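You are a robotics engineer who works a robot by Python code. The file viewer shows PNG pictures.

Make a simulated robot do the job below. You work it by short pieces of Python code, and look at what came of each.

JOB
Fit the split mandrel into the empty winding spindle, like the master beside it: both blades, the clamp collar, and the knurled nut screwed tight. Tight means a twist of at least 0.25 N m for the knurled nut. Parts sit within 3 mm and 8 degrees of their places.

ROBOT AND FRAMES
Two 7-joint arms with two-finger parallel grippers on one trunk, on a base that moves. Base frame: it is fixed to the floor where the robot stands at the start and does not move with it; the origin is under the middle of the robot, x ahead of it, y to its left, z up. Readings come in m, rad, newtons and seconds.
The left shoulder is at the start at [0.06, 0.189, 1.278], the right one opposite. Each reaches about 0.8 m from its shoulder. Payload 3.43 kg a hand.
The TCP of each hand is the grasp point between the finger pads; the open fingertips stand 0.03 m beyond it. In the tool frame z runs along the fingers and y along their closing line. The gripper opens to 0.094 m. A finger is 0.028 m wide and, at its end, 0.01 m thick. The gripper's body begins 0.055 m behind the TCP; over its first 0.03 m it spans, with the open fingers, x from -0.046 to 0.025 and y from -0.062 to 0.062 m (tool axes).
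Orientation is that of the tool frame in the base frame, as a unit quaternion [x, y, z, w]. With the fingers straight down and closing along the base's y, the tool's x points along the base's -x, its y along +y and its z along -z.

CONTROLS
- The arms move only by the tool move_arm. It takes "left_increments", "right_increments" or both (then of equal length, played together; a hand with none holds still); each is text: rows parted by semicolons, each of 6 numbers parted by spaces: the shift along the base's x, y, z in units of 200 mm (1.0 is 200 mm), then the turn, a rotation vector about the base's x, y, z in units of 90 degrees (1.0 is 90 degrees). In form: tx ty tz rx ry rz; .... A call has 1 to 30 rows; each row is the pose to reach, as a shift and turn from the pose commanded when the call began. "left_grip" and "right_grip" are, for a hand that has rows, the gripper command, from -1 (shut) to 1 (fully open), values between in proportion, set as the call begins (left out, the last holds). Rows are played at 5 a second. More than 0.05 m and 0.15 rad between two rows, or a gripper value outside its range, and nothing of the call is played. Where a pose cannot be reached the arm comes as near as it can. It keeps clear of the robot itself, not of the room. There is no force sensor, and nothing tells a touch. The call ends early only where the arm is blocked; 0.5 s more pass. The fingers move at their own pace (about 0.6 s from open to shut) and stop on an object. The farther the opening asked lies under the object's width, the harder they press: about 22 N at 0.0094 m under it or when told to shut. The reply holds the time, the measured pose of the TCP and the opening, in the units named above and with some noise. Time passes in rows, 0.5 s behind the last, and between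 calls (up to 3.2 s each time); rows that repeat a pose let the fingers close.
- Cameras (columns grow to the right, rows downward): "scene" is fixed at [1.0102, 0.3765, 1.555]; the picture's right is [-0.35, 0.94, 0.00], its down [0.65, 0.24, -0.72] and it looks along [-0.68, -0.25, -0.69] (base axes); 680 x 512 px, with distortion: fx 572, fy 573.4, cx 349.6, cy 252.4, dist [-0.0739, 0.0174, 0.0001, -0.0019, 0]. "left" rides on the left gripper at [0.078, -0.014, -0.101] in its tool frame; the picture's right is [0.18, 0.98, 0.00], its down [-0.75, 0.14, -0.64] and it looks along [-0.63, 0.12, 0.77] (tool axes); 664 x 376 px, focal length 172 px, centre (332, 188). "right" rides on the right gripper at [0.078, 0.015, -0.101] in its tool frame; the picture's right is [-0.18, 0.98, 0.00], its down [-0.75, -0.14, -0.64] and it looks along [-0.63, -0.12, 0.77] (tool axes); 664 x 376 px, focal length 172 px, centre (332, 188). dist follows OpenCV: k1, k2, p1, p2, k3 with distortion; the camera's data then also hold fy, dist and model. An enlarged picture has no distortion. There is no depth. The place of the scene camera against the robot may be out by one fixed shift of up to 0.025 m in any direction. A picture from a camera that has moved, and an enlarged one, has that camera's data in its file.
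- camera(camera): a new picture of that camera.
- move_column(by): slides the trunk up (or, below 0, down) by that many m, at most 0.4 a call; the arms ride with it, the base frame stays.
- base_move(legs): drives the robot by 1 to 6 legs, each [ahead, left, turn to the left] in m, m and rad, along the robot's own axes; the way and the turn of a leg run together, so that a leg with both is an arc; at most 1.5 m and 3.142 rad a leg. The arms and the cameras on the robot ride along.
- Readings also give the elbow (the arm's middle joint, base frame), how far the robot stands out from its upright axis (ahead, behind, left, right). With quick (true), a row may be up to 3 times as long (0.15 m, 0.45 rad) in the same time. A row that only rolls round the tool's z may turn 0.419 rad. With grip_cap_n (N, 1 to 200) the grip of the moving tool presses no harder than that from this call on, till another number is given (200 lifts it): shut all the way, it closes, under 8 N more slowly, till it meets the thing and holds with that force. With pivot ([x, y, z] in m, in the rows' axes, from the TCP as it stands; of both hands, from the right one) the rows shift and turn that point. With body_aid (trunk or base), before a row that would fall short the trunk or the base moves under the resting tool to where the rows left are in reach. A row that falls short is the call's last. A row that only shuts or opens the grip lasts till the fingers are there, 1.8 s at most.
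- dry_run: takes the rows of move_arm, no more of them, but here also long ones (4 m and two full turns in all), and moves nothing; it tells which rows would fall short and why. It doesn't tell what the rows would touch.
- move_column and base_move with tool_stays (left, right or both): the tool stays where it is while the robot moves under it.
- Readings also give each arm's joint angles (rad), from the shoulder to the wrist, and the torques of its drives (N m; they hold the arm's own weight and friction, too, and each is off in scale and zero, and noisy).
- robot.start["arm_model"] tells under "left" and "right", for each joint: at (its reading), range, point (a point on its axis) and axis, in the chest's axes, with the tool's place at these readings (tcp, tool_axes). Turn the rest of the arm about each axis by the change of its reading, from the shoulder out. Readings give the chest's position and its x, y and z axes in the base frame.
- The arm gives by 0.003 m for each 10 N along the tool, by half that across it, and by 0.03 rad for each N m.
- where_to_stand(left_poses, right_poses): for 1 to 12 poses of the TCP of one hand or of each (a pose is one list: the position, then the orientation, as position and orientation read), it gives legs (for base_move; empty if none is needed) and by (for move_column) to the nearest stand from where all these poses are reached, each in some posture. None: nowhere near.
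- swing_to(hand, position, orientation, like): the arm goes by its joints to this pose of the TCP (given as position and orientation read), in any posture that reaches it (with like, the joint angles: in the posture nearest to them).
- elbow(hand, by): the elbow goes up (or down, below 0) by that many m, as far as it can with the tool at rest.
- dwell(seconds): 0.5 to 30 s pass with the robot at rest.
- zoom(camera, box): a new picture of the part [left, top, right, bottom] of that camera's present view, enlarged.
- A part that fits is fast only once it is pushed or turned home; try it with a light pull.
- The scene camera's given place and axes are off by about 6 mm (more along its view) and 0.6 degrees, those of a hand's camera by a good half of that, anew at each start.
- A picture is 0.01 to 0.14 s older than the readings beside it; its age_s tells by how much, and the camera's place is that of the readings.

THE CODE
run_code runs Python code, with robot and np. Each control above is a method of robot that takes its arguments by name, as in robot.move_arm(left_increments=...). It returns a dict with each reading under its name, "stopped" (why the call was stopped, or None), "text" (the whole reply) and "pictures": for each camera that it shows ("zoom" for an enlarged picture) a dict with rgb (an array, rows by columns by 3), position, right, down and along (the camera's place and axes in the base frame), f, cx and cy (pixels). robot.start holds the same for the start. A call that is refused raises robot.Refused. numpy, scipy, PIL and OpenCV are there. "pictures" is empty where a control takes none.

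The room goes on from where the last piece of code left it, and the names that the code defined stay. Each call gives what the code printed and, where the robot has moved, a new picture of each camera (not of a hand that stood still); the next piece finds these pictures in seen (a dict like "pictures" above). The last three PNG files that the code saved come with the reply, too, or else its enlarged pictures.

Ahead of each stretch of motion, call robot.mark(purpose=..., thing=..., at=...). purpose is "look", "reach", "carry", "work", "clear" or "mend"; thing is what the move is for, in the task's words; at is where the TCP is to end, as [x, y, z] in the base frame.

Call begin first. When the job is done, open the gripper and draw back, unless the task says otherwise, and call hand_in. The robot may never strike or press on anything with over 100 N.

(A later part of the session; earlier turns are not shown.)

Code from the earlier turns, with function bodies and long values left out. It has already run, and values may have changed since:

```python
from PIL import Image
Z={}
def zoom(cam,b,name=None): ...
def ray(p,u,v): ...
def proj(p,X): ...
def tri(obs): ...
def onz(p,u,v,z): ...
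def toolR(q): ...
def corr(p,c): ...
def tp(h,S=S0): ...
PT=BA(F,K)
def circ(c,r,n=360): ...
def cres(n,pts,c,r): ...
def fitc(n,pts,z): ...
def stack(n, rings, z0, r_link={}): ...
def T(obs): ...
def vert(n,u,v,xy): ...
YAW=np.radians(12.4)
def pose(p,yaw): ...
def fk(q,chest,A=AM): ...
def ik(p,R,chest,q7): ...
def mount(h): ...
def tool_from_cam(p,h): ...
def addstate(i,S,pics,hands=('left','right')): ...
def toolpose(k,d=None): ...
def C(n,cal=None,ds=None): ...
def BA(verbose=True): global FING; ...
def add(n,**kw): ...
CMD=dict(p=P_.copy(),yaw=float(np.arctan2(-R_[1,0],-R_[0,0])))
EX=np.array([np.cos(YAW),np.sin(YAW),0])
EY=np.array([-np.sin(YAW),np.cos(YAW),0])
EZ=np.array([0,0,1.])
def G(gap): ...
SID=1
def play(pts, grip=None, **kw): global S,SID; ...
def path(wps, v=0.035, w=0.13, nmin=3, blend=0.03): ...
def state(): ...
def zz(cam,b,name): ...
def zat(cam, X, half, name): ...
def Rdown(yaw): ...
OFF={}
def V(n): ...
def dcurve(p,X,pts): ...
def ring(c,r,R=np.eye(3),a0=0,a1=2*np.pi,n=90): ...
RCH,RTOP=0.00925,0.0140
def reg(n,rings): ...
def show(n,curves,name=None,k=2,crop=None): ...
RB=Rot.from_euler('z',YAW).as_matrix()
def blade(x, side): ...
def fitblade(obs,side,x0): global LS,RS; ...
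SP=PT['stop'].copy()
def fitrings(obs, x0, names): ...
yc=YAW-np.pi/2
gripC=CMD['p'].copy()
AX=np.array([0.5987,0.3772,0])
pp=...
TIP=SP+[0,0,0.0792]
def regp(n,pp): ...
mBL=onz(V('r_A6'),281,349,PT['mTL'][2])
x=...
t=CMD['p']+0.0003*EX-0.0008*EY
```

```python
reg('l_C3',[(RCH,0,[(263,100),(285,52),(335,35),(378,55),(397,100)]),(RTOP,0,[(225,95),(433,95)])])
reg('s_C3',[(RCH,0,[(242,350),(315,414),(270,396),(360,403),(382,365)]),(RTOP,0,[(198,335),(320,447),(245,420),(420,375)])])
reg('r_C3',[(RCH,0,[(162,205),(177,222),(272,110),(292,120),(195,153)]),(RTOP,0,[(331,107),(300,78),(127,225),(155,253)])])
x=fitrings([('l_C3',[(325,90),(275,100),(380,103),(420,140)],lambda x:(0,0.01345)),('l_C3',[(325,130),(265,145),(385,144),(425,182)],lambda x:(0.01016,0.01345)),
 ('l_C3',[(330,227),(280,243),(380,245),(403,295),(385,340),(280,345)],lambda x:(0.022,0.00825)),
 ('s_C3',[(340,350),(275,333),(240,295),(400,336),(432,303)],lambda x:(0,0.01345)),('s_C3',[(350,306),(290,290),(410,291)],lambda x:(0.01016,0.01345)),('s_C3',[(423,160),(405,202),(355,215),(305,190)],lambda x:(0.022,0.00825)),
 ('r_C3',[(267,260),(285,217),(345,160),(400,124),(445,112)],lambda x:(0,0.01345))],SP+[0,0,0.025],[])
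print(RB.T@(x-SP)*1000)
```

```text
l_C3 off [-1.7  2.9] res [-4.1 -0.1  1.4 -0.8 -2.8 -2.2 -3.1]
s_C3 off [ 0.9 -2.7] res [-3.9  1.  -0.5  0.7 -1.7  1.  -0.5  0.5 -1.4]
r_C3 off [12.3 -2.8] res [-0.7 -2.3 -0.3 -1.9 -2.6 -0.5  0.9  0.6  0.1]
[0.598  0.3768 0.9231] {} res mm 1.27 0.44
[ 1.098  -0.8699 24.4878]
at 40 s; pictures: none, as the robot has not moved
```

```python
t=CMD['p']-0.0009*EX+0.0007*EY
play([[*(t-d*EZ),YAW] for d in (0.0005,0.002,0.005,0.009,0.014,0.019,0.023,0.0252)])
zat('left',SP+[0,0,0.012],40,'l_C4');zat('scene',SP+[0,0,0.012],32,'s_C4');zat('right',SP+[0,0,0.012],30,'r_C4');
```

```text
t 41.7 stopped None cmd [0.5981 0.377  0.9393] 12.4 err mm [-0.8  0.6  3.4] rot [0.0016 0.0042 0.002 ] gap 0.0206
   q [0.562, 0.902, 0.424, 1.396, -0.01, 0.421, -0.333] tau [-0.83, -13.6, -6.37, -1.83, 0.21, -0.06, -0.03] chest [0.175, -0.0396, 1.2787]
at 42 s; pictures: scene, left, 135_zoom.png, 136_zoom.png, 137_zoom.png
```

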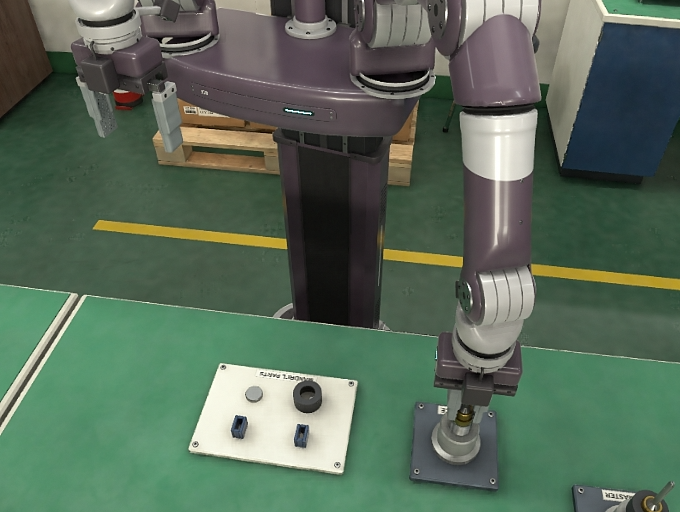

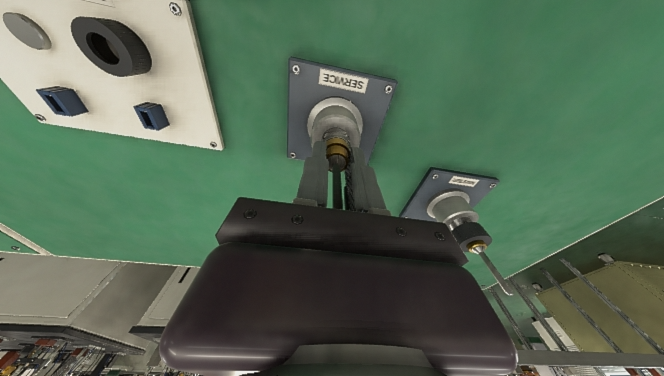

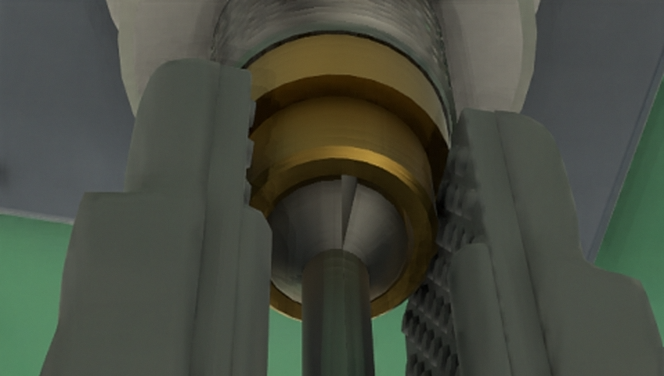

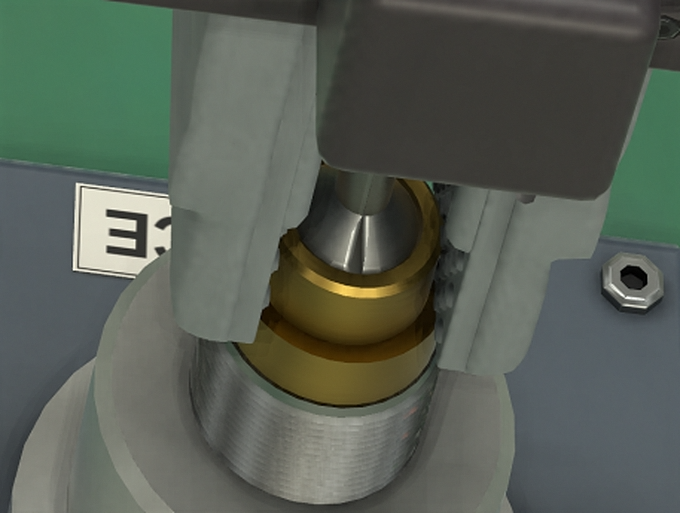

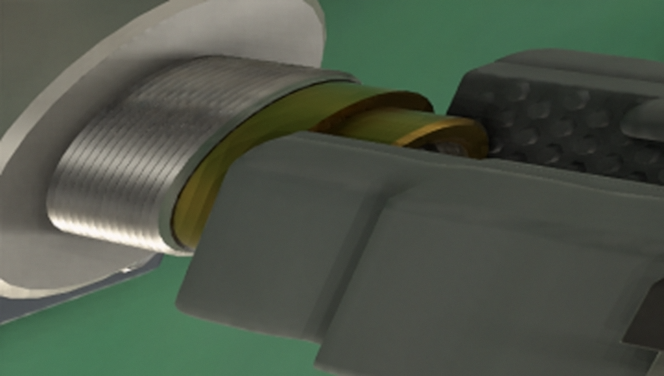

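```python
seatC=CMD['p'].copy()
x=fitrings([('l_N0',[(193,150),(275,43),(446,240),(365,336),(250,280)],lambda x:(x[4],x[3])),('l_N0',[(254,185),(305,124),(392,215),(345,283)],lambda x:(x[4],x[5])),
 ('nut',[(335,455),(400,444),(470,395),(505,335),(200,390),(175,340)],lambda x:(0,x[3])),
 ('nut',[(159,205),(190,115),(260,65),(340,50),(440,78),(495,145),(507,200),(470,295),(400,340),(330,352),(200,300)],lambda x:(x[4],x[3])),
 ('nut',[(237,200),(270,138),(335,116),(400,138),(427,197),(395,262),(330,282),(265,258)],lambda x:(x[4],x[5])),
 ('l_nut_2',[(83,228),(180,342),(277,220),(180,104)],lambda x:(x[4],x[3]))],[0.606,0.155,0.827,0.021,0.023,0.0116],['R','H','Ri'])
NUT=x[:3].copy();HN=x[4]
robot.mark(purpose='clear',thing='clamp collar',at=[float(seatC[0]),float(seatC[1]),1.02])
play([[*(seatC+d*EZ),YAW] for d in (0.001,0.002,0.006,0.025,0.055,0.082)],grip=G(0.056))
yn=YAW+np.pi/2
gn=NUT+np.array([0.0013,0.0003,0])
robot.mark(purpose='reach',thing='knurled nut',at=[float(gn[0]),float(gn[1]),0.8655])
pp=path([[0.602,0.29,1.025,YAW+0.55],[gn[0],gn[1],0.935,yn],[gn[0],gn[1],0.8655,yn]],w=0.145,blend=0.03);print(len(pp))
play(pp)
zat('left',NUT+[0,0,0.015],55,'l_N1');zat('scene',SP+[0,0,0.04],42,'s_C5');
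```

```text
[0.608  0.1559 0.8289] {'R': np.float64(20.88), 'H': np.float64(22.81), 'Ri': np.float64(11.44)} res mm 0.89 0.39
t 44.0 stopped None cmd [0.5981 0.377  1.0213] 12.4 err mm [-2.3 -0.5  0.7] rot [0.0013 0.0062 0.002 ] gap 0.0556
   q [0.562, 0.696, 0.393, 1.511, -0.009, 0.541, -0.335] tau [0.01, -14.62, -7.65, -2.84, 0.06, -0.03, 0.05] chest [0.1752, -0.0394, 1.2786]
15
t 48.0 stopped None cmd [0.6093 0.1562 0.8655] 102.4 err mm [-0.1 -0.9  0.9] rot [ 0.0031 -0.0025 -0.001 ] gap 0.0556
   q [0.023, 1.002, 0.541, 1.429, -0.012, 0.166, 1.778] tau [0.45, -14.24, -6.21, -1.61, 0.11, -0.01, -0.01] chest [0.1756, -0.0401, 1.279]
at 48 s; pictures: scene, left, 141_zoom.png, 142_zoom.png
```

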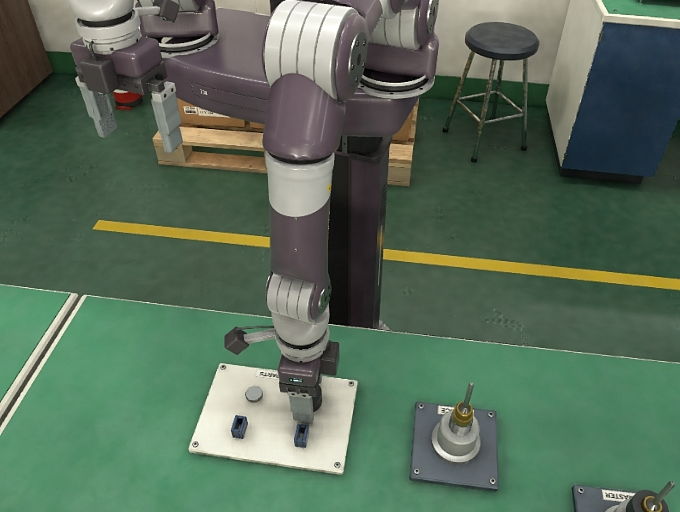

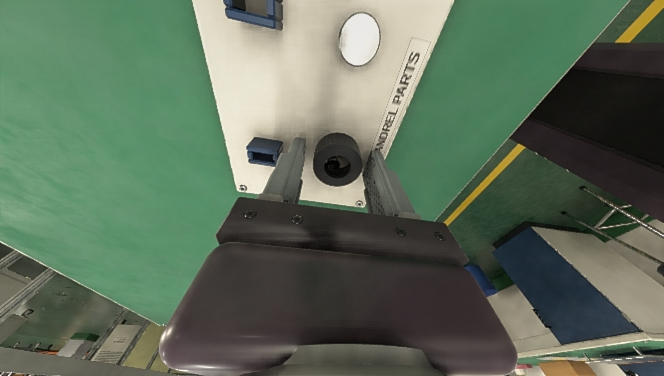

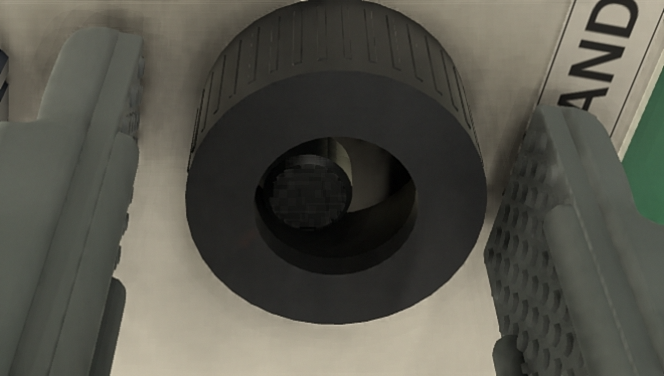

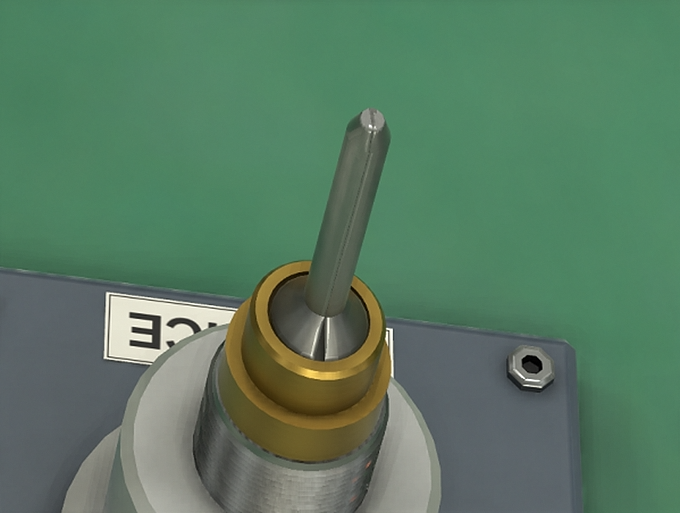

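```python
x=fitrings([('l_N1',[(186,205),(230,108),(335,71),(440,108),(487,205),(440,292),(335,324),(230,290)],lambda x:(HN,0.021)),('l_N1',[(254,203),(335,137),(416,200),(335,274)],lambda x:(HN,0.0115))],NUT,[])
P,R=toolpose((SID,'left'));print(P,'nut base in tool',R.T@(x-P)*1000,'by world',R.T@(NUT-P)*1000)
pg=fitrings([('l_nut_2',[(180,245),(212,207),(205,280)],lambda x:(0,x[3])),('l_N0',[(324,135),(340,177),(368,192)],lambda x:(0,x[3])),('nut',[(351,278),(375,255),(405,249)],lambda x:(0,x[3])),('l_N1',[(352,195),(310,154),(305,235),(263,190)],lambda x:(0,x[3]))],[0.612,0.162,0.832,0.007],['r'])
print('peg rel nut',RB.T@(pg[:3]-NUT)*1000)
im=Z['l_N1']['rgb'].astype(float);Image.fromarray(np.clip((im/255)**0.5*255*1.3,0,255).astype(np.uint8)).save('bright.png')
```

```text
[0.6072 0.1562 0.828 ] {} res mm 0.48 0.22
[0.6082 0.1563 0.8661] nut base in tool [ 0.034   1.0885 38.0929] by world [ 0.4408  0.3895 37.1202]
[0.6084 0.1645 0.8354] {'r': np.float64(7.03)} res mm 0.6 0.31
peg rel nut [2.2627 8.2856 6.4926]
at 48 s; pictures: bright.png
```

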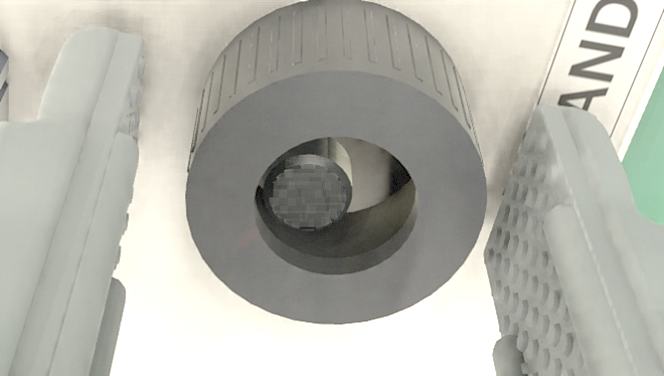

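```python
t=CMD['p']-0.0007*EX
play([[*t,yn],[*t,yn],[*t,yn]],grip=-1)
gripN=CMD['p'].copy()
zat('left',NUT+[0,0,0.012],55,'l_N2');
y2=YAW+np.pi
pp=path([[gripN[0],gripN[1],0.915,yn],[0.60,0.29,1.04,y2-0.45],[seatC[0],seatC[1],1.045,y2],[seatC[0],seatC[1],1.024,y2]],w=0.145,blend=0.025);print(len(pp))
def rowsof(pts): return '; '.join('%.5f %.5f %.5f 0 0 %.5f'%(*((p[:3]-CMD['p'])/0.2),(p[3]-CMD['yaw'])/(np.pi/2)) for p in np.array(pts))
print(robot.dry_run(left_increments=rowsof(list(pp)+[[seatC[0],seatC[1],0.935,y2-k*0.95] for k in range(7)]))['text'])
```

```text
t 49.0 stopped None cmd [0.6086 0.1561 0.8655] 102.4 err mm [ 0.6 -0.8  0.9] rot [0.0025 0.0031 0.0018] gap 0.041
   q [0.023, 1.004, 0.539, 1.429, -0.007, 0.171, 1.775] tau [0.16, -14.81, -6.32, -1.41, 0.03, -0.01, 0.01] chest [0.1757, -0.04, 1.279]
15
every row is in reach
at 49 s; pictures: scene, left, 145_zoom.png
```

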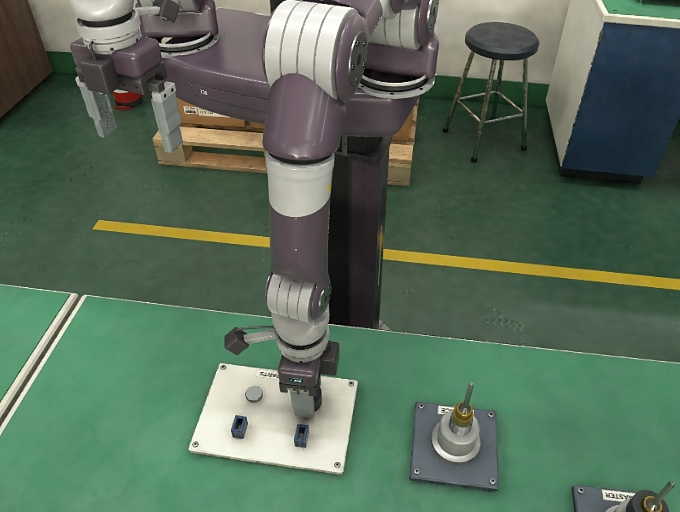

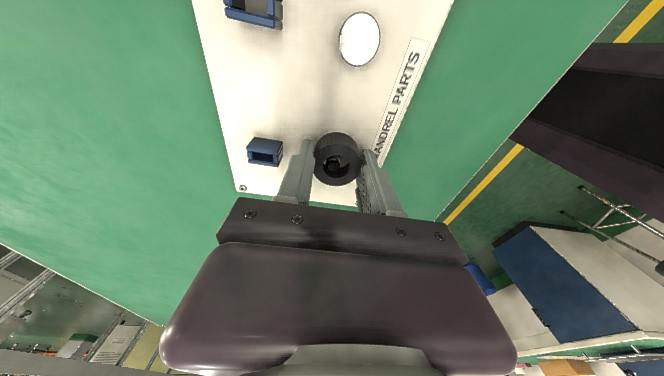

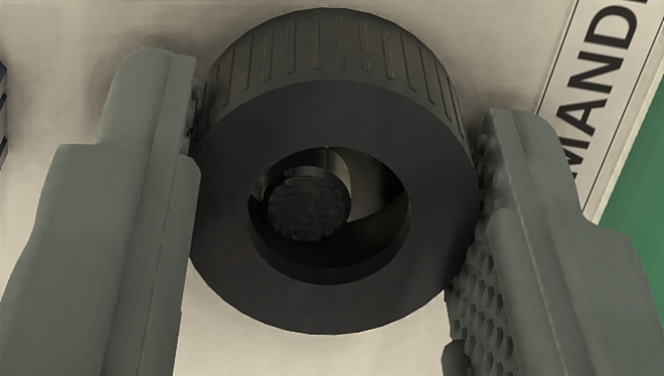

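```python
robot.mark(purpose='carry',thing='knurled nut',at=[float(seatC[0]),float(seatC[1]),0.937])
pp=path([[gripN[0],gripN[1],0.915,yn],[0.60,0.29,1.04,y2-0.45],[seatC[0],seatC[1],1.05,y2],[seatC[0],seatC[1],0.9615,y2]],w=0.145,v=0.028,blend=0.02);print(len(pp))
for p in pp: print(np.round(RB.T@(p[:3]-SP)*1000-[0,0,37],0),end=' ')
play(pp)
zat('left',SP+[0,0,0.022],50,'l_N3');zat('scene',SP+[0,0,0.022],36,'s_N3');zat('right',SP+[0,0,0.02],34,'r_N3');
```

```text
18
[ -36. -219.  -63.] [ -36. -219.  -43.] [ -35. -213.  -18.] [ -33. -197.    0.] [ -30. -180.   16.] [ -28. -164.   31.] [ -25. -147.   46.] [ -23. -131.   62.] [ -20. -115.   77.] [-17. -98.  93.] [-14. -78. 104.] [ -9. -53. 108.] [ -4. -27. 111.] [  1.  -3. 106.] [ 1. -1. 79.] [ 1. -1. 53.] [ 1. -1. 33.] [ 1. -1. 26.] t 53.7 stopped None cmd [0.5981 0.377  0.9615] 192.4 err mm [-0.6  0.5  3.1] rot [-0.0022  0.0018 -0.002 ] gap 0.041
   q [0.562, 0.84, 0.426, 1.428, 0.002, 0.449, 2.794] tau [0.38, -15.35, -8.08, -3.09, 0.15, -0.05, -0.03] chest [0.1754, -0.0385, 1.2781]
at 54 s; pictures: scene, left, 149_zoom.png, 150_zoom.png, 151_zoom.png
```

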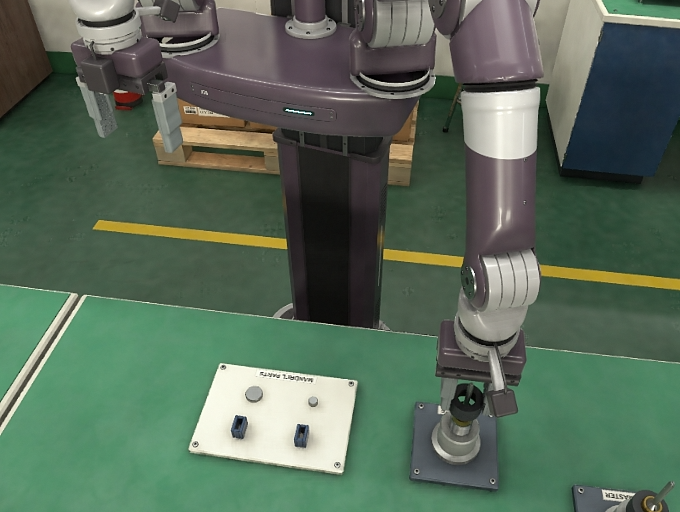

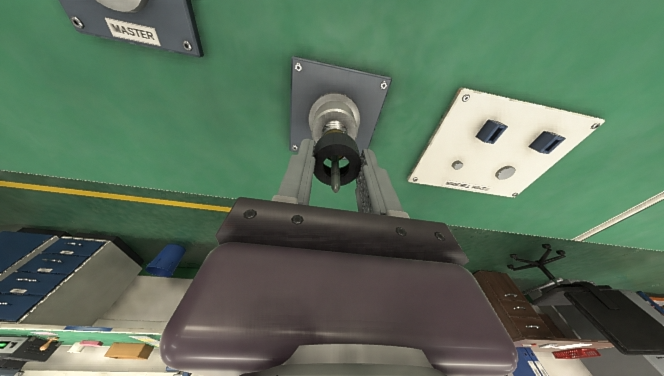

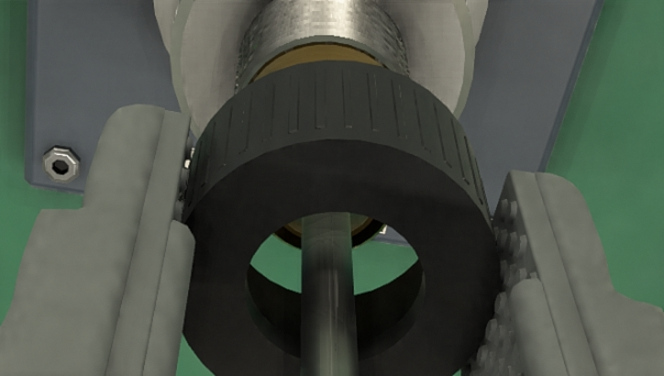

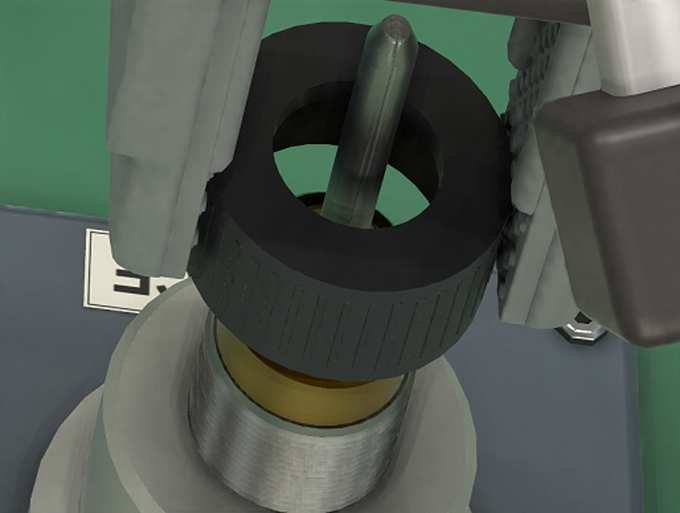

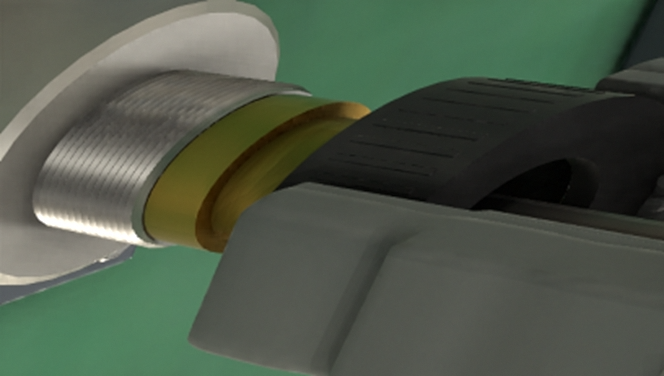

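```python
regp('l_N3',[(PT['sTR'],(60,165))])
reg('l_N3',[(RTOP,0,[(325,42),(275,55),(375,57),(252,78)])])
OFF['s_N3']=(0,-1.0)
reg('r_N3',[(RTOP,0,[(141,225),(160,175),(215,122),(270,94),(155,245)])])
x=fitrings([('l_N3',[(330,60),(270,72),(215,117),(400,75),(460,128)],lambda x:(0,0.021)),('l_N3',[(335,140),(250,160),(205,200),(430,170),(480,220)],lambda x:(HN,0.021)),
 ('l_N3',[(335,211),(275,235),(245,285),(395,234),(425,285),(400,342),(275,345)],lambda x:(HN,0.0115)),
 ('s_N3',[(345,382),(270,362),(215,315),(420,366),(470,320)],lambda x:(0,0.021)),('s_N3',[(370,292),(290,271),(230,215),(450,275),(495,232),(330,22),(450,62),(270,37)],lambda x:(HN,0.021)),('s_N3',[(273,150),(295,98),(340,81),(420,110),(443,165),(420,215),(365,230),(300,200)],lambda x:(HN,0.0115)),
 ('r_N3',[(280,187),(340,135),(400,97),(450,79)],lambda x:(0,0.021))],SP+[0,0,0.027],[])
print(RB.T@(x-SP)*1000)
P,R=toolpose((SID,'left'));print('in tool',R.T@(x-P)*1000)
for n in ('l_N3','s_N3','r_N3'): show(n,[(ring(x,0.021),'red'),(ring(x+HN*EZ,0.021),'red'),(ring(x+HN*EZ,0.0115),'cyan'),(ring(SP,RTOP),'yellow'),(ring(TIP,0.002),'yellow')],k=1)
```

```text
l_N3 off [-4.6 -0.5] [0. 0.]
l_N3 off [-4.5  1.8] res [-0.4  0.7  0.1 -0.4]
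r_N3 off [ 7.9 -1.3] res [-0.3 -0.5 -0.1  1.3  1.1]
[0.5979 0.377  0.9254] {} res mm 0.82 0.36
[ 1.0483 -0.661  26.7945]
in tool [ 0.5077  0.5405 38.2601]
at 54 s; pictures: ov_l_N3.png, ov_s_N3.png, ov_r_N3.png
```

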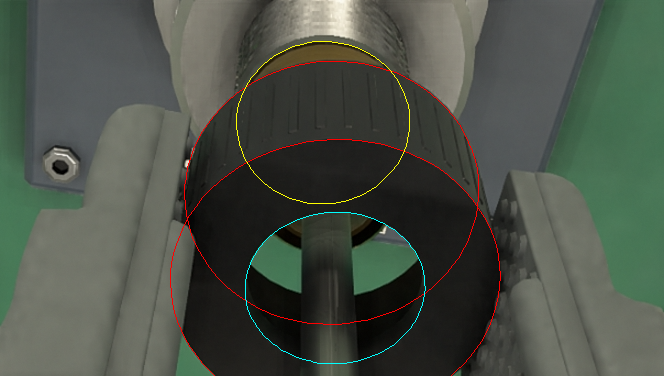

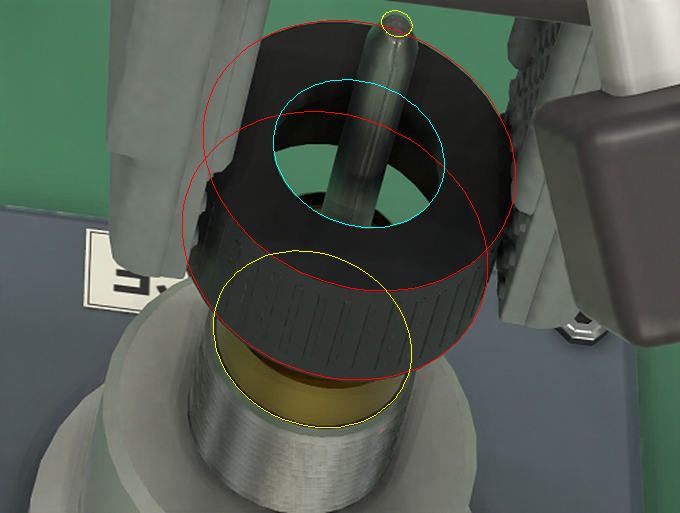

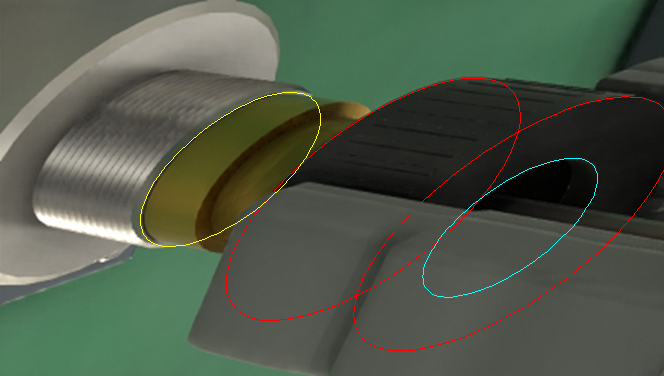

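```python
t=CMD['p']-0.00095*EX+0.0006*EY
play([[*(t-d*EZ),y2] for d in (0.002,0.008,0.014,0.019,0.022,0.0245,0.0265,0.028)])
zat('left',SP+[0,0,0.012],50,'l_N4');zat('scene',SP+[0,0,0.008],36,'s_N4');zat('right',SP+[0,0,0.005],30,'r_N4');
```

```text
t 55.5 stopped None cmd [0.5971 0.3774 0.9335] 192.4 err mm [-2.3  0.2  0.5] rot [-0.0004  0.004  -0.002 ] gap 0.041
   q [0.565, 0.915, 0.438, 1.382, 0.0, 0.407, 2.794] tau [-0.03, -16.05, -8.72, -3.5, 0.21, -0.25, -0.01] chest [0.1755, -0.0386, 1.2781]
at 56 s; pictures: scene, left, 154_zoom.png, 155_zoom.png, 156_zoom.png
```

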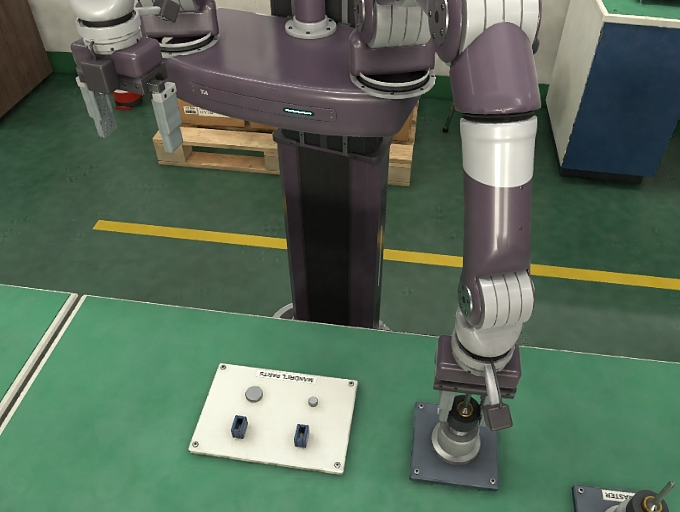

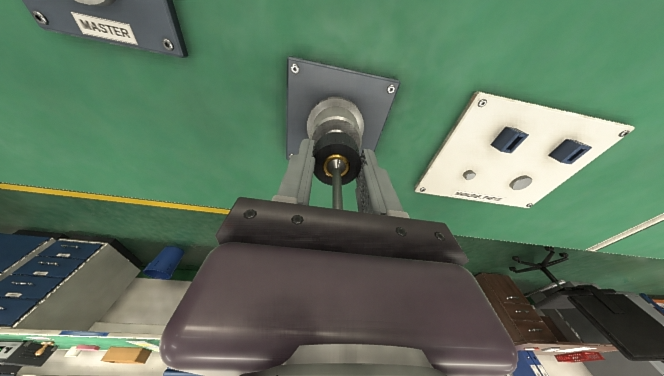

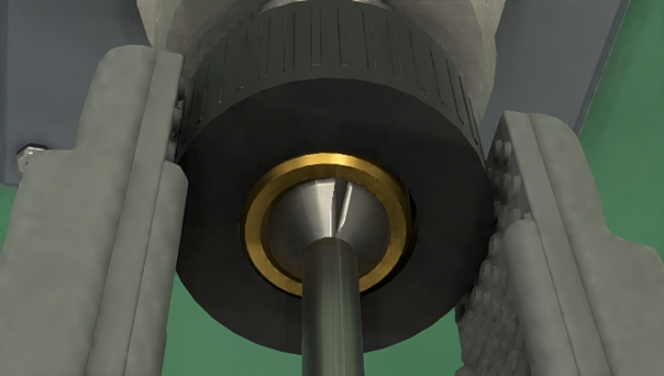

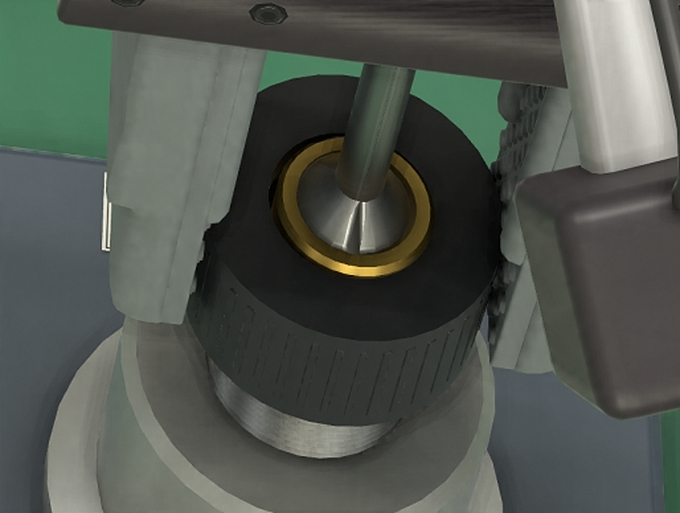

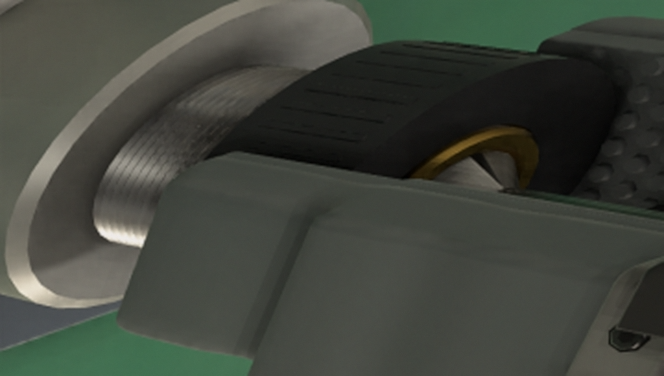

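```python
OFF['s_N4']=(0,-1.0)
CT=SP+[0,0,0.022]
reg('l_N4',[(0.00825,0.022,[(261,230),(325,178),(391,228),(290,277),(370,275)])])
reg('s_N4',[(0.00825,0.022,[(297,195),(360,254),(417,212),(320,158)])])
OFF['r_N4']=OFF['r_N3']
x=fitrings([('l_N4',[(230,33),(440,45),(195,75)],lambda x:(0,0.021)),('l_N4',[(330,78),(240,103),(195,145),(430,108),(480,165),(260,343),(420,332),(195,295)],lambda x:(HN,0.021)),
 ('s_N4',[(340,427),(265,408),(210,362),(415,411),(465,366)],lambda x:(0,0.021)),('s_N4',[(365,340),(285,319),(225,263),(445,322),(490,280),(325,74),(445,112),(265,90)],lambda x:(HN,0.021)),
 ('r_N4',[(210,153),(270,100),(335,60),(385,42)],lambda x:(0,0.021))],SP+[0,0,-0.002],[])
print(RB.T@(x-SP)*1000)
for n in ('l_N4','s_N4','r_N4'): show(n,[(ring(x,0.021),'red'),(ring(x+HN*EZ,0.021),'red'),(ring(x+HN*EZ,0.0115),'cyan'),(ring(CT,0.00825),'yellow')],k=1)
```

```text
l_N4 off [-6.3  1.3] res [ 0.4 -0.2 -1.1 -1.5  1.3]
s_N4 off [4.5 1.9] res [ 0.6 -0.7  0.1 -0.8]
[0.5967 0.3769 0.8967] {} res mm 0.81 0.4
[-0.1621 -0.4825 -1.8964]
at 56 s; pictures: ov_l_N4.png, ov_s_N4.png, ov_r_N4.png
```

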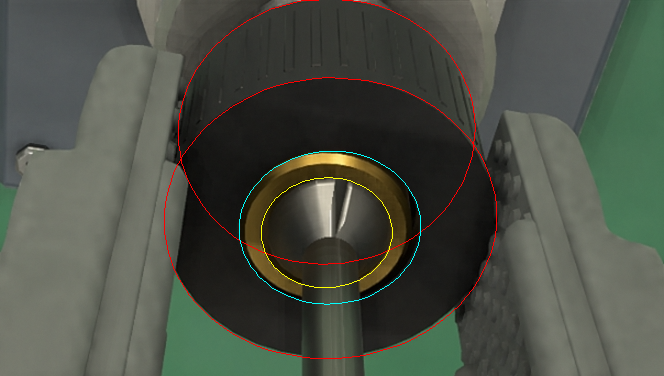

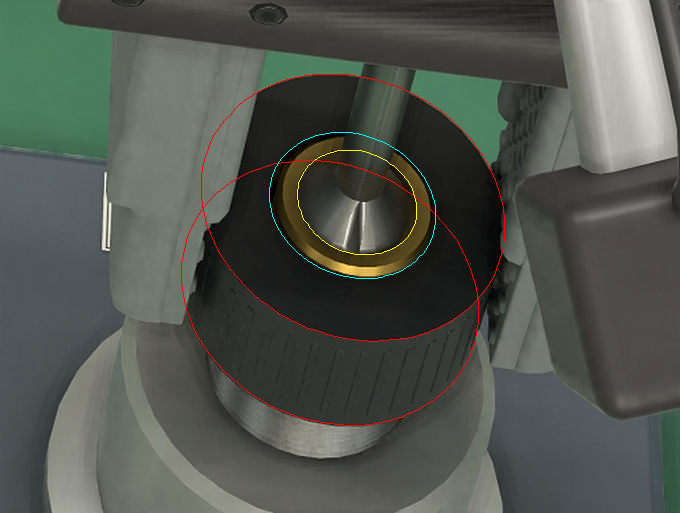

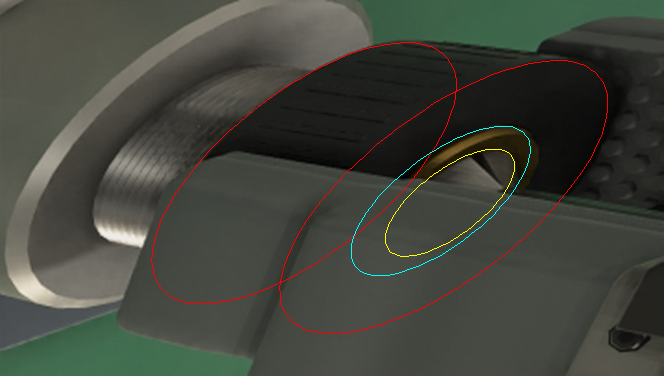

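```python
robot.mark(purpose='work',thing='knurled nut',at=[float(CMD['p'][0]),float(CMD['p'][1]),0.928])
t=CMD['p']+0.0002*EY
play([[*(t-d*EZ),y2-a] for d,a in ((0.001,0.0),(0.002,0.05),(0.0024,0.18),(0.0026,0.32),(0.0027,0.46),(0.0028,0.60))])
zat('left',SP+[0,0,0.012],50,'l_N5');zat('scene',SP+[0,0,0.008],36,'s_N5');zat('right',SP+[0,0,0.005],30,'r_N5');
```

```text
t 57.1 stopped None cmd [0.597  0.3776 0.9307] 158.0 err mm [-2.3  0.5  3.1] rot [-0.0023 -0.0016  0.0033] gap 0.041
   q [0.567, 0.916, 0.443, 1.375, 0.009, 0.407, 2.189] tau [0.37, -13.86, -6.28, -2.56, -0.09, -0.63, -0.1] chest [0.1735, -0.0396, 1.2781]
at 57 s; pictures: scene, left, 159_zoom.png, 160_zoom.png, 161_zoom.png
```

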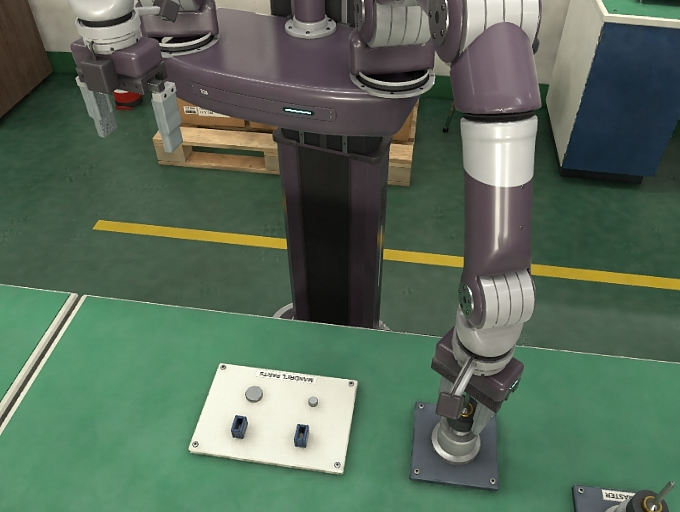

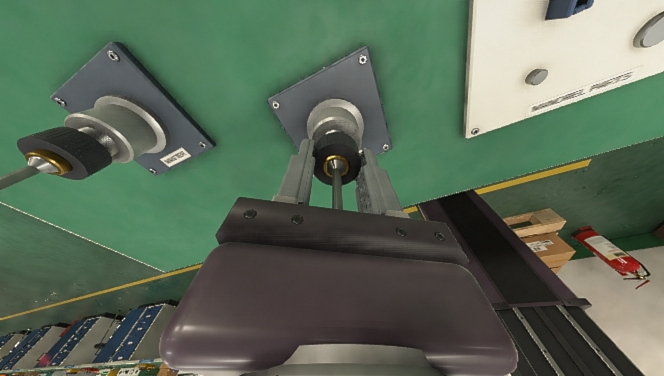

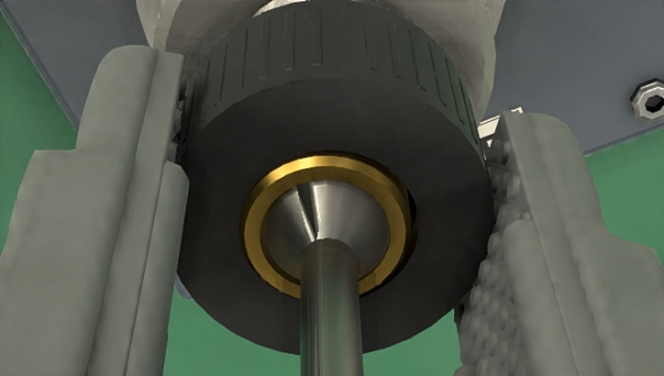

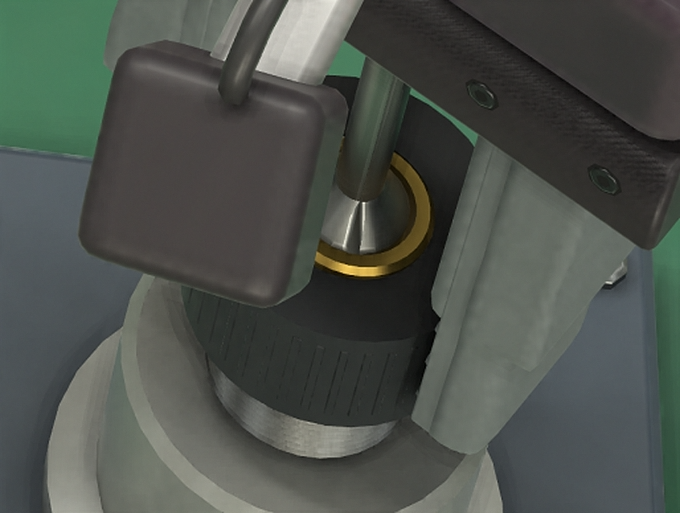

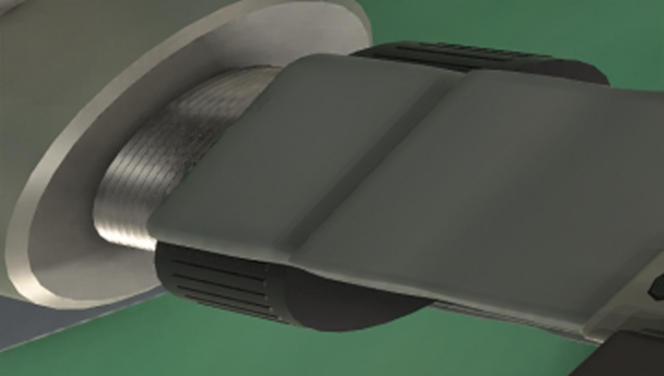

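```python
def roll(total,step=0.36,grip=None,dz=0.0,first=None,**kw):
    n=int(np.ceil(abs(total)/step))+1;t=np.arange(n)+0.5;sp=np.minimum(1,np.minimum(t,n-t)/1.0);u=np.cumsum(sp)/sp.sum()
    p=CMD['p'].copy();y=CMD['yaw']
    return play([[*(p+dz*EZ*k),y+total*k] for k in u],grip=grip,**kw)
roll(-2.54)
zat('left',SP+[0,0,0.012],50,'l_N6');zat('scene',SP+[0,0,0.008],36,'s_N6');zat('right',SP+[0,0,0.005],30,'r_N6');
```

```text
t 59.4 stopped None cmd [0.597  0.3776 0.9307] 12.5 err mm [-0.   1.1  2.9] rot [-0.0018 -0.0022  0.0004] gap 0.0409
   q [0.567, 0.923, 0.431, 1.382, 0.009, 0.403, -0.353] tau [2.74, -14.15, -6.23, -1.91, -0.45, 0.4, -0.06] chest [0.1765, -0.0401, 1.279]
at 59 s; pictures: scene, left, 164_zoom.png, 165_zoom.png, 166_zoom.png
```

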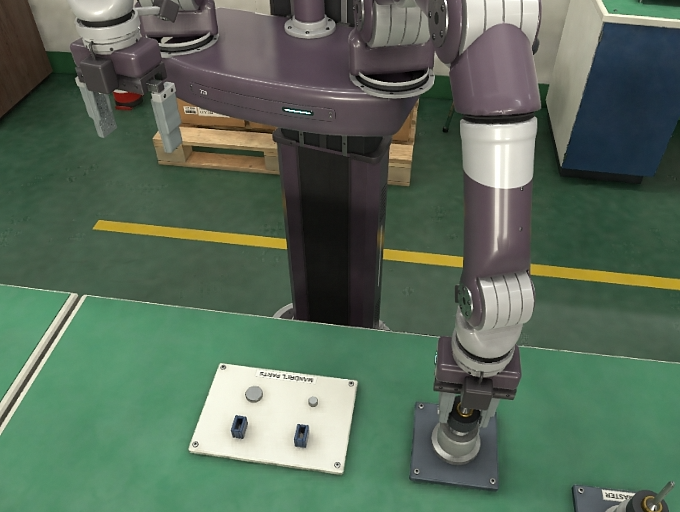

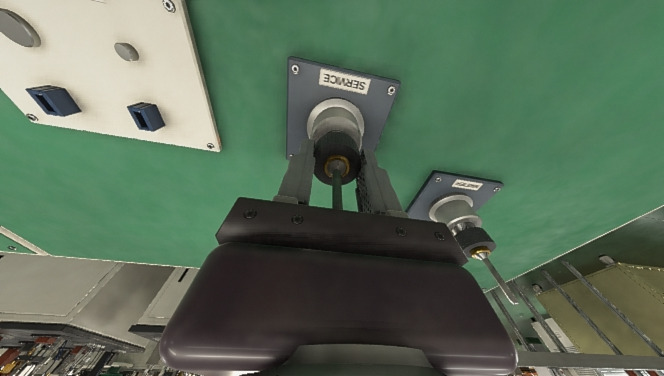

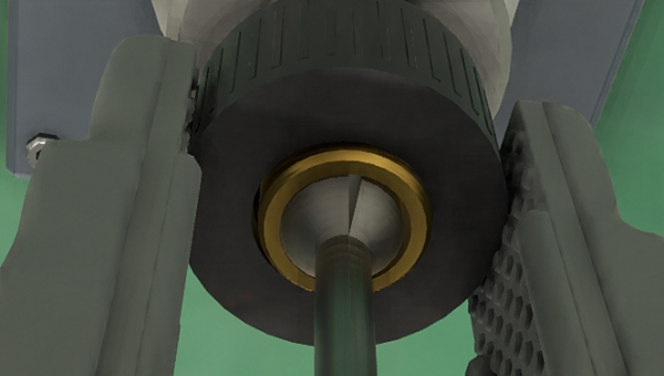

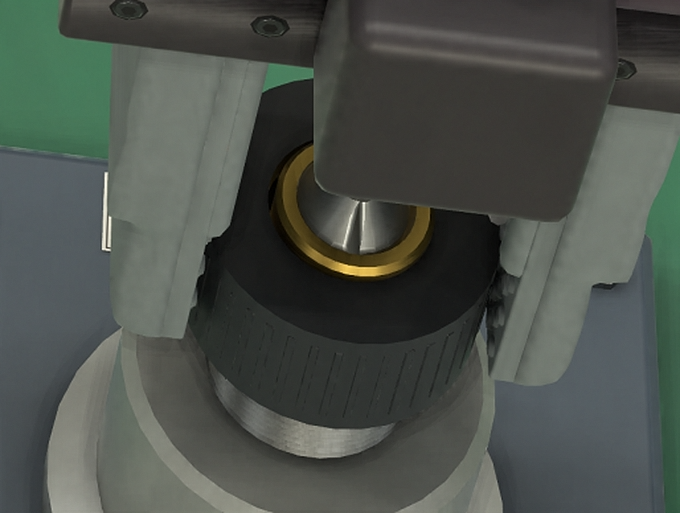

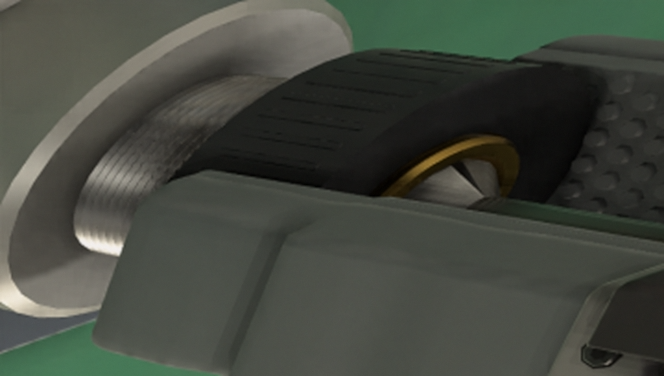

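```python
def nutedge(n):
    im=Z[n]['rgb'].astype(float).mean(2)[:,322:338].mean(1)
    a=400;seg=im[a:470];g=np.diff(seg);i=np.argmax(g);w=np.clip(g[i-2:i+3],0,None);v=a+i+0.5+(w*np.arange(-2,3)).sum()/w.sum()
    return v
def nutz(n):
    v=nutedge(n);OFF[n]=(0,-1.0)
    def f(z):
        uv=proj(V(n),ring(SP+[0,0,z],0.021,n=720));lo_=uv[uv[:,1]>uv[:,1].mean()];return lo_[np.argmin(abs(lo_[:,0]-330)),1]
    z=np.interp(v,[f(0.0),f(-0.01)],[0,-0.01]);return round(v,2),round(z*1000,2)
print([nutz(n) for n in ('s_N4','s_N5','s_N6')])
def roll2(total,shift=np.zeros(3),step=0.38,grip=None,**kw):
    # first row takes the small shift with a small turn, the others only roll
    p=CMD['p']+shift;y=CMD['yaw'];s=np.sign(total);rest=abs(total)-0.28;n=int(np.ceil(rest/step))
    a=np.r_[0.14,0.14+rest*np.arange(1,n+1)/n,abs(total)]
    return play([[*p,y+s*k] for k in a],grip=grip,**kw)
roll2(-2.55,shift=np.array([0.0002,-0.0004,-0.0005]))
zat('left',SP+[0,0,0.012],50,'l_N7');zat('scene',SP+[0,0,0.008],36,'s_N7');zat('right',SP+[0,0,0.005],30,'r_N7');print(nutz('s_N7'))
```

```text
[(np.float64(424.85), np.float64(-2.47)), (np.float64(425.43), np.float64(-2.63)), (np.float64(427.63), np.float64(-3.23))]
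t 61.4 stopped None cmd [0.5972 0.3772 0.9302] -133.6 err mm [-1.5 -0.3  3.4] rot [-0.0008  0.0018  0.0049] gap 0.0409
   q [0.564, 0.918, 0.447, 1.37, 0.0, 0.407, -2.889] tau [1.11, -14.61, -6.11, -1.95, -0.29, -0.07, -0.05] chest [0.1755, -0.0395, 1.2787]
(np.float64(429.83), np.float64(-3.82))
at 61 s; pictures: scene, left, 169_zoom.png, 170_zoom.png, 171_zoom.png
```

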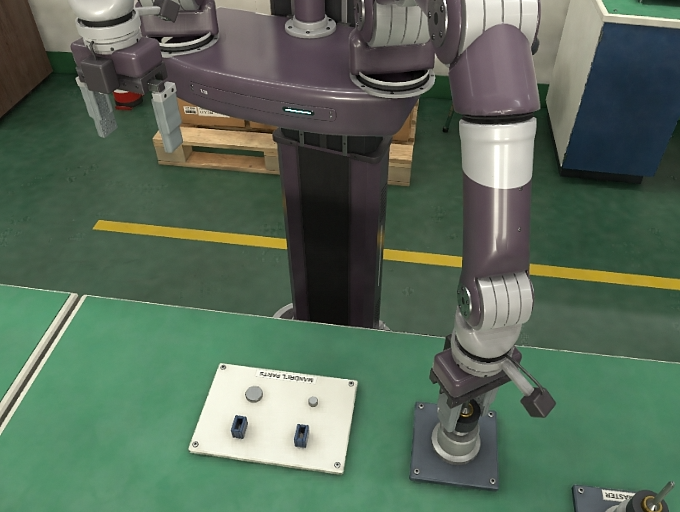

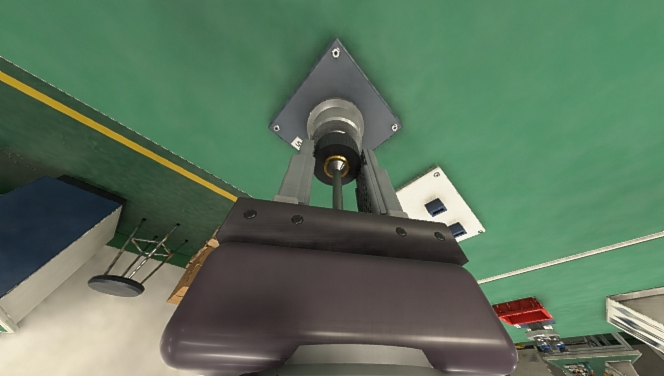

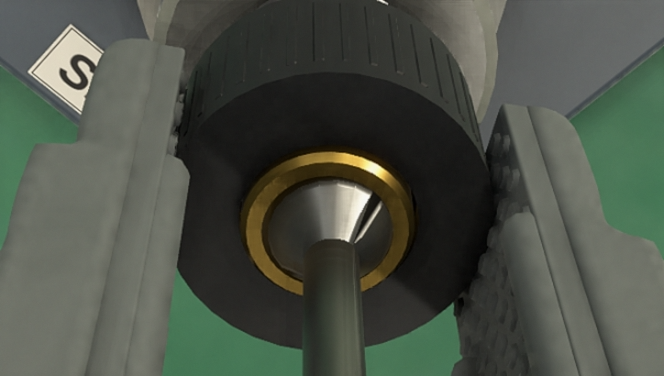

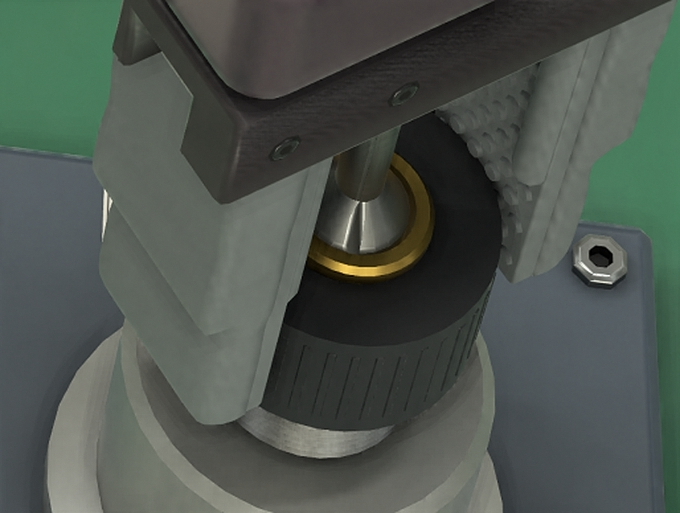

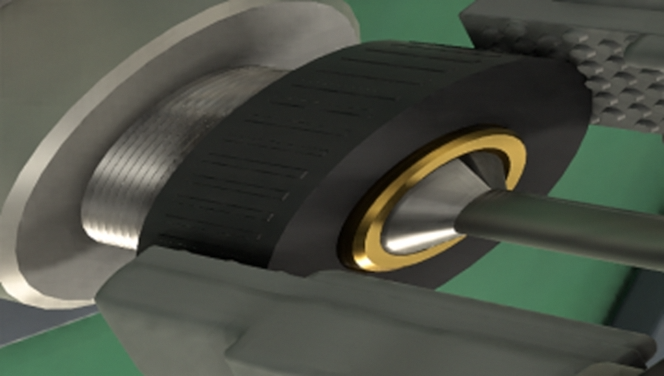

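```python
def back(total,shift=np.zeros(3)):
    p=CMD['p']+shift;y=CMD['yaw'];rest=total-0.14-0.2;n=int(np.ceil(rest/0.41))
    a=np.r_[0.0,0.14,0.14+rest*np.arange(1,n+1)/n,total]
    return play([[*p,y+k] for k in a],grip=G(0.054))
def stroke(total,shift=np.zeros(3),step=0.40):
    p0=CMD['p'].copy();p=p0+shift;y=CMD['yaw'];rest=total-0.14-0.18;n=int(np.ceil(rest/step))
    a=np.r_[0.14,0.14+rest*np.arange(1,n+1)/n,total]
    return play([[*p0,y],[*p0,y]]+[[*p,y-k] for k in a],grip=-1)
back(5.75,shift=0.0008*EZ)
zat('scene',SP+[0,0,0.008],36,'s_N8');print(nutz('s_N8'))
stroke(5.75,shift=-0.001*EZ)
zat('scene',SP+[0,0,0.008],36,'s_N9');print(nutz('s_N9'));zat('right',SP+[0,0,0.005],30,'r_N9');
```

```text
t 65.4 stopped None cmd [0.5972 0.3772 0.931 ] 195.8 err mm [-0.   0.7  1.2] rot [-0.0057 -0.0028  0.0085] gap 0.0535
   q [0.567, 0.918, 0.45, 1.365, 0.009, 0.408, 2.848] tau [-0.13, -15.09, -7.56, -2.72, -0.02, -0.05, -0.02] chest [0.1747, -0.0397, 1.2789]
(np.float64(429.81), np.float64(-3.82))
t 69.6 stopped None cmd [0.5972 0.3772 0.93  ] -133.6 err mm [-1.1 -0.9  1.6] rot [-0.0026  0.0011 -0.0022] gap 0.0404
   q [0.567, 0.932, 0.429, 1.381, 0.007, 0.398, -2.908] tau [2.05, -16.15, -8.15, -3.07, -0.46, -0.31, -0.04] chest [0.1757, -0.0401, 1.2799]
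(np.float64(434.91), np.float64(-5.19))
at 70 s; pictures: scene, 174_zoom.png, 176_zoom.png, 177_zoom.png
```

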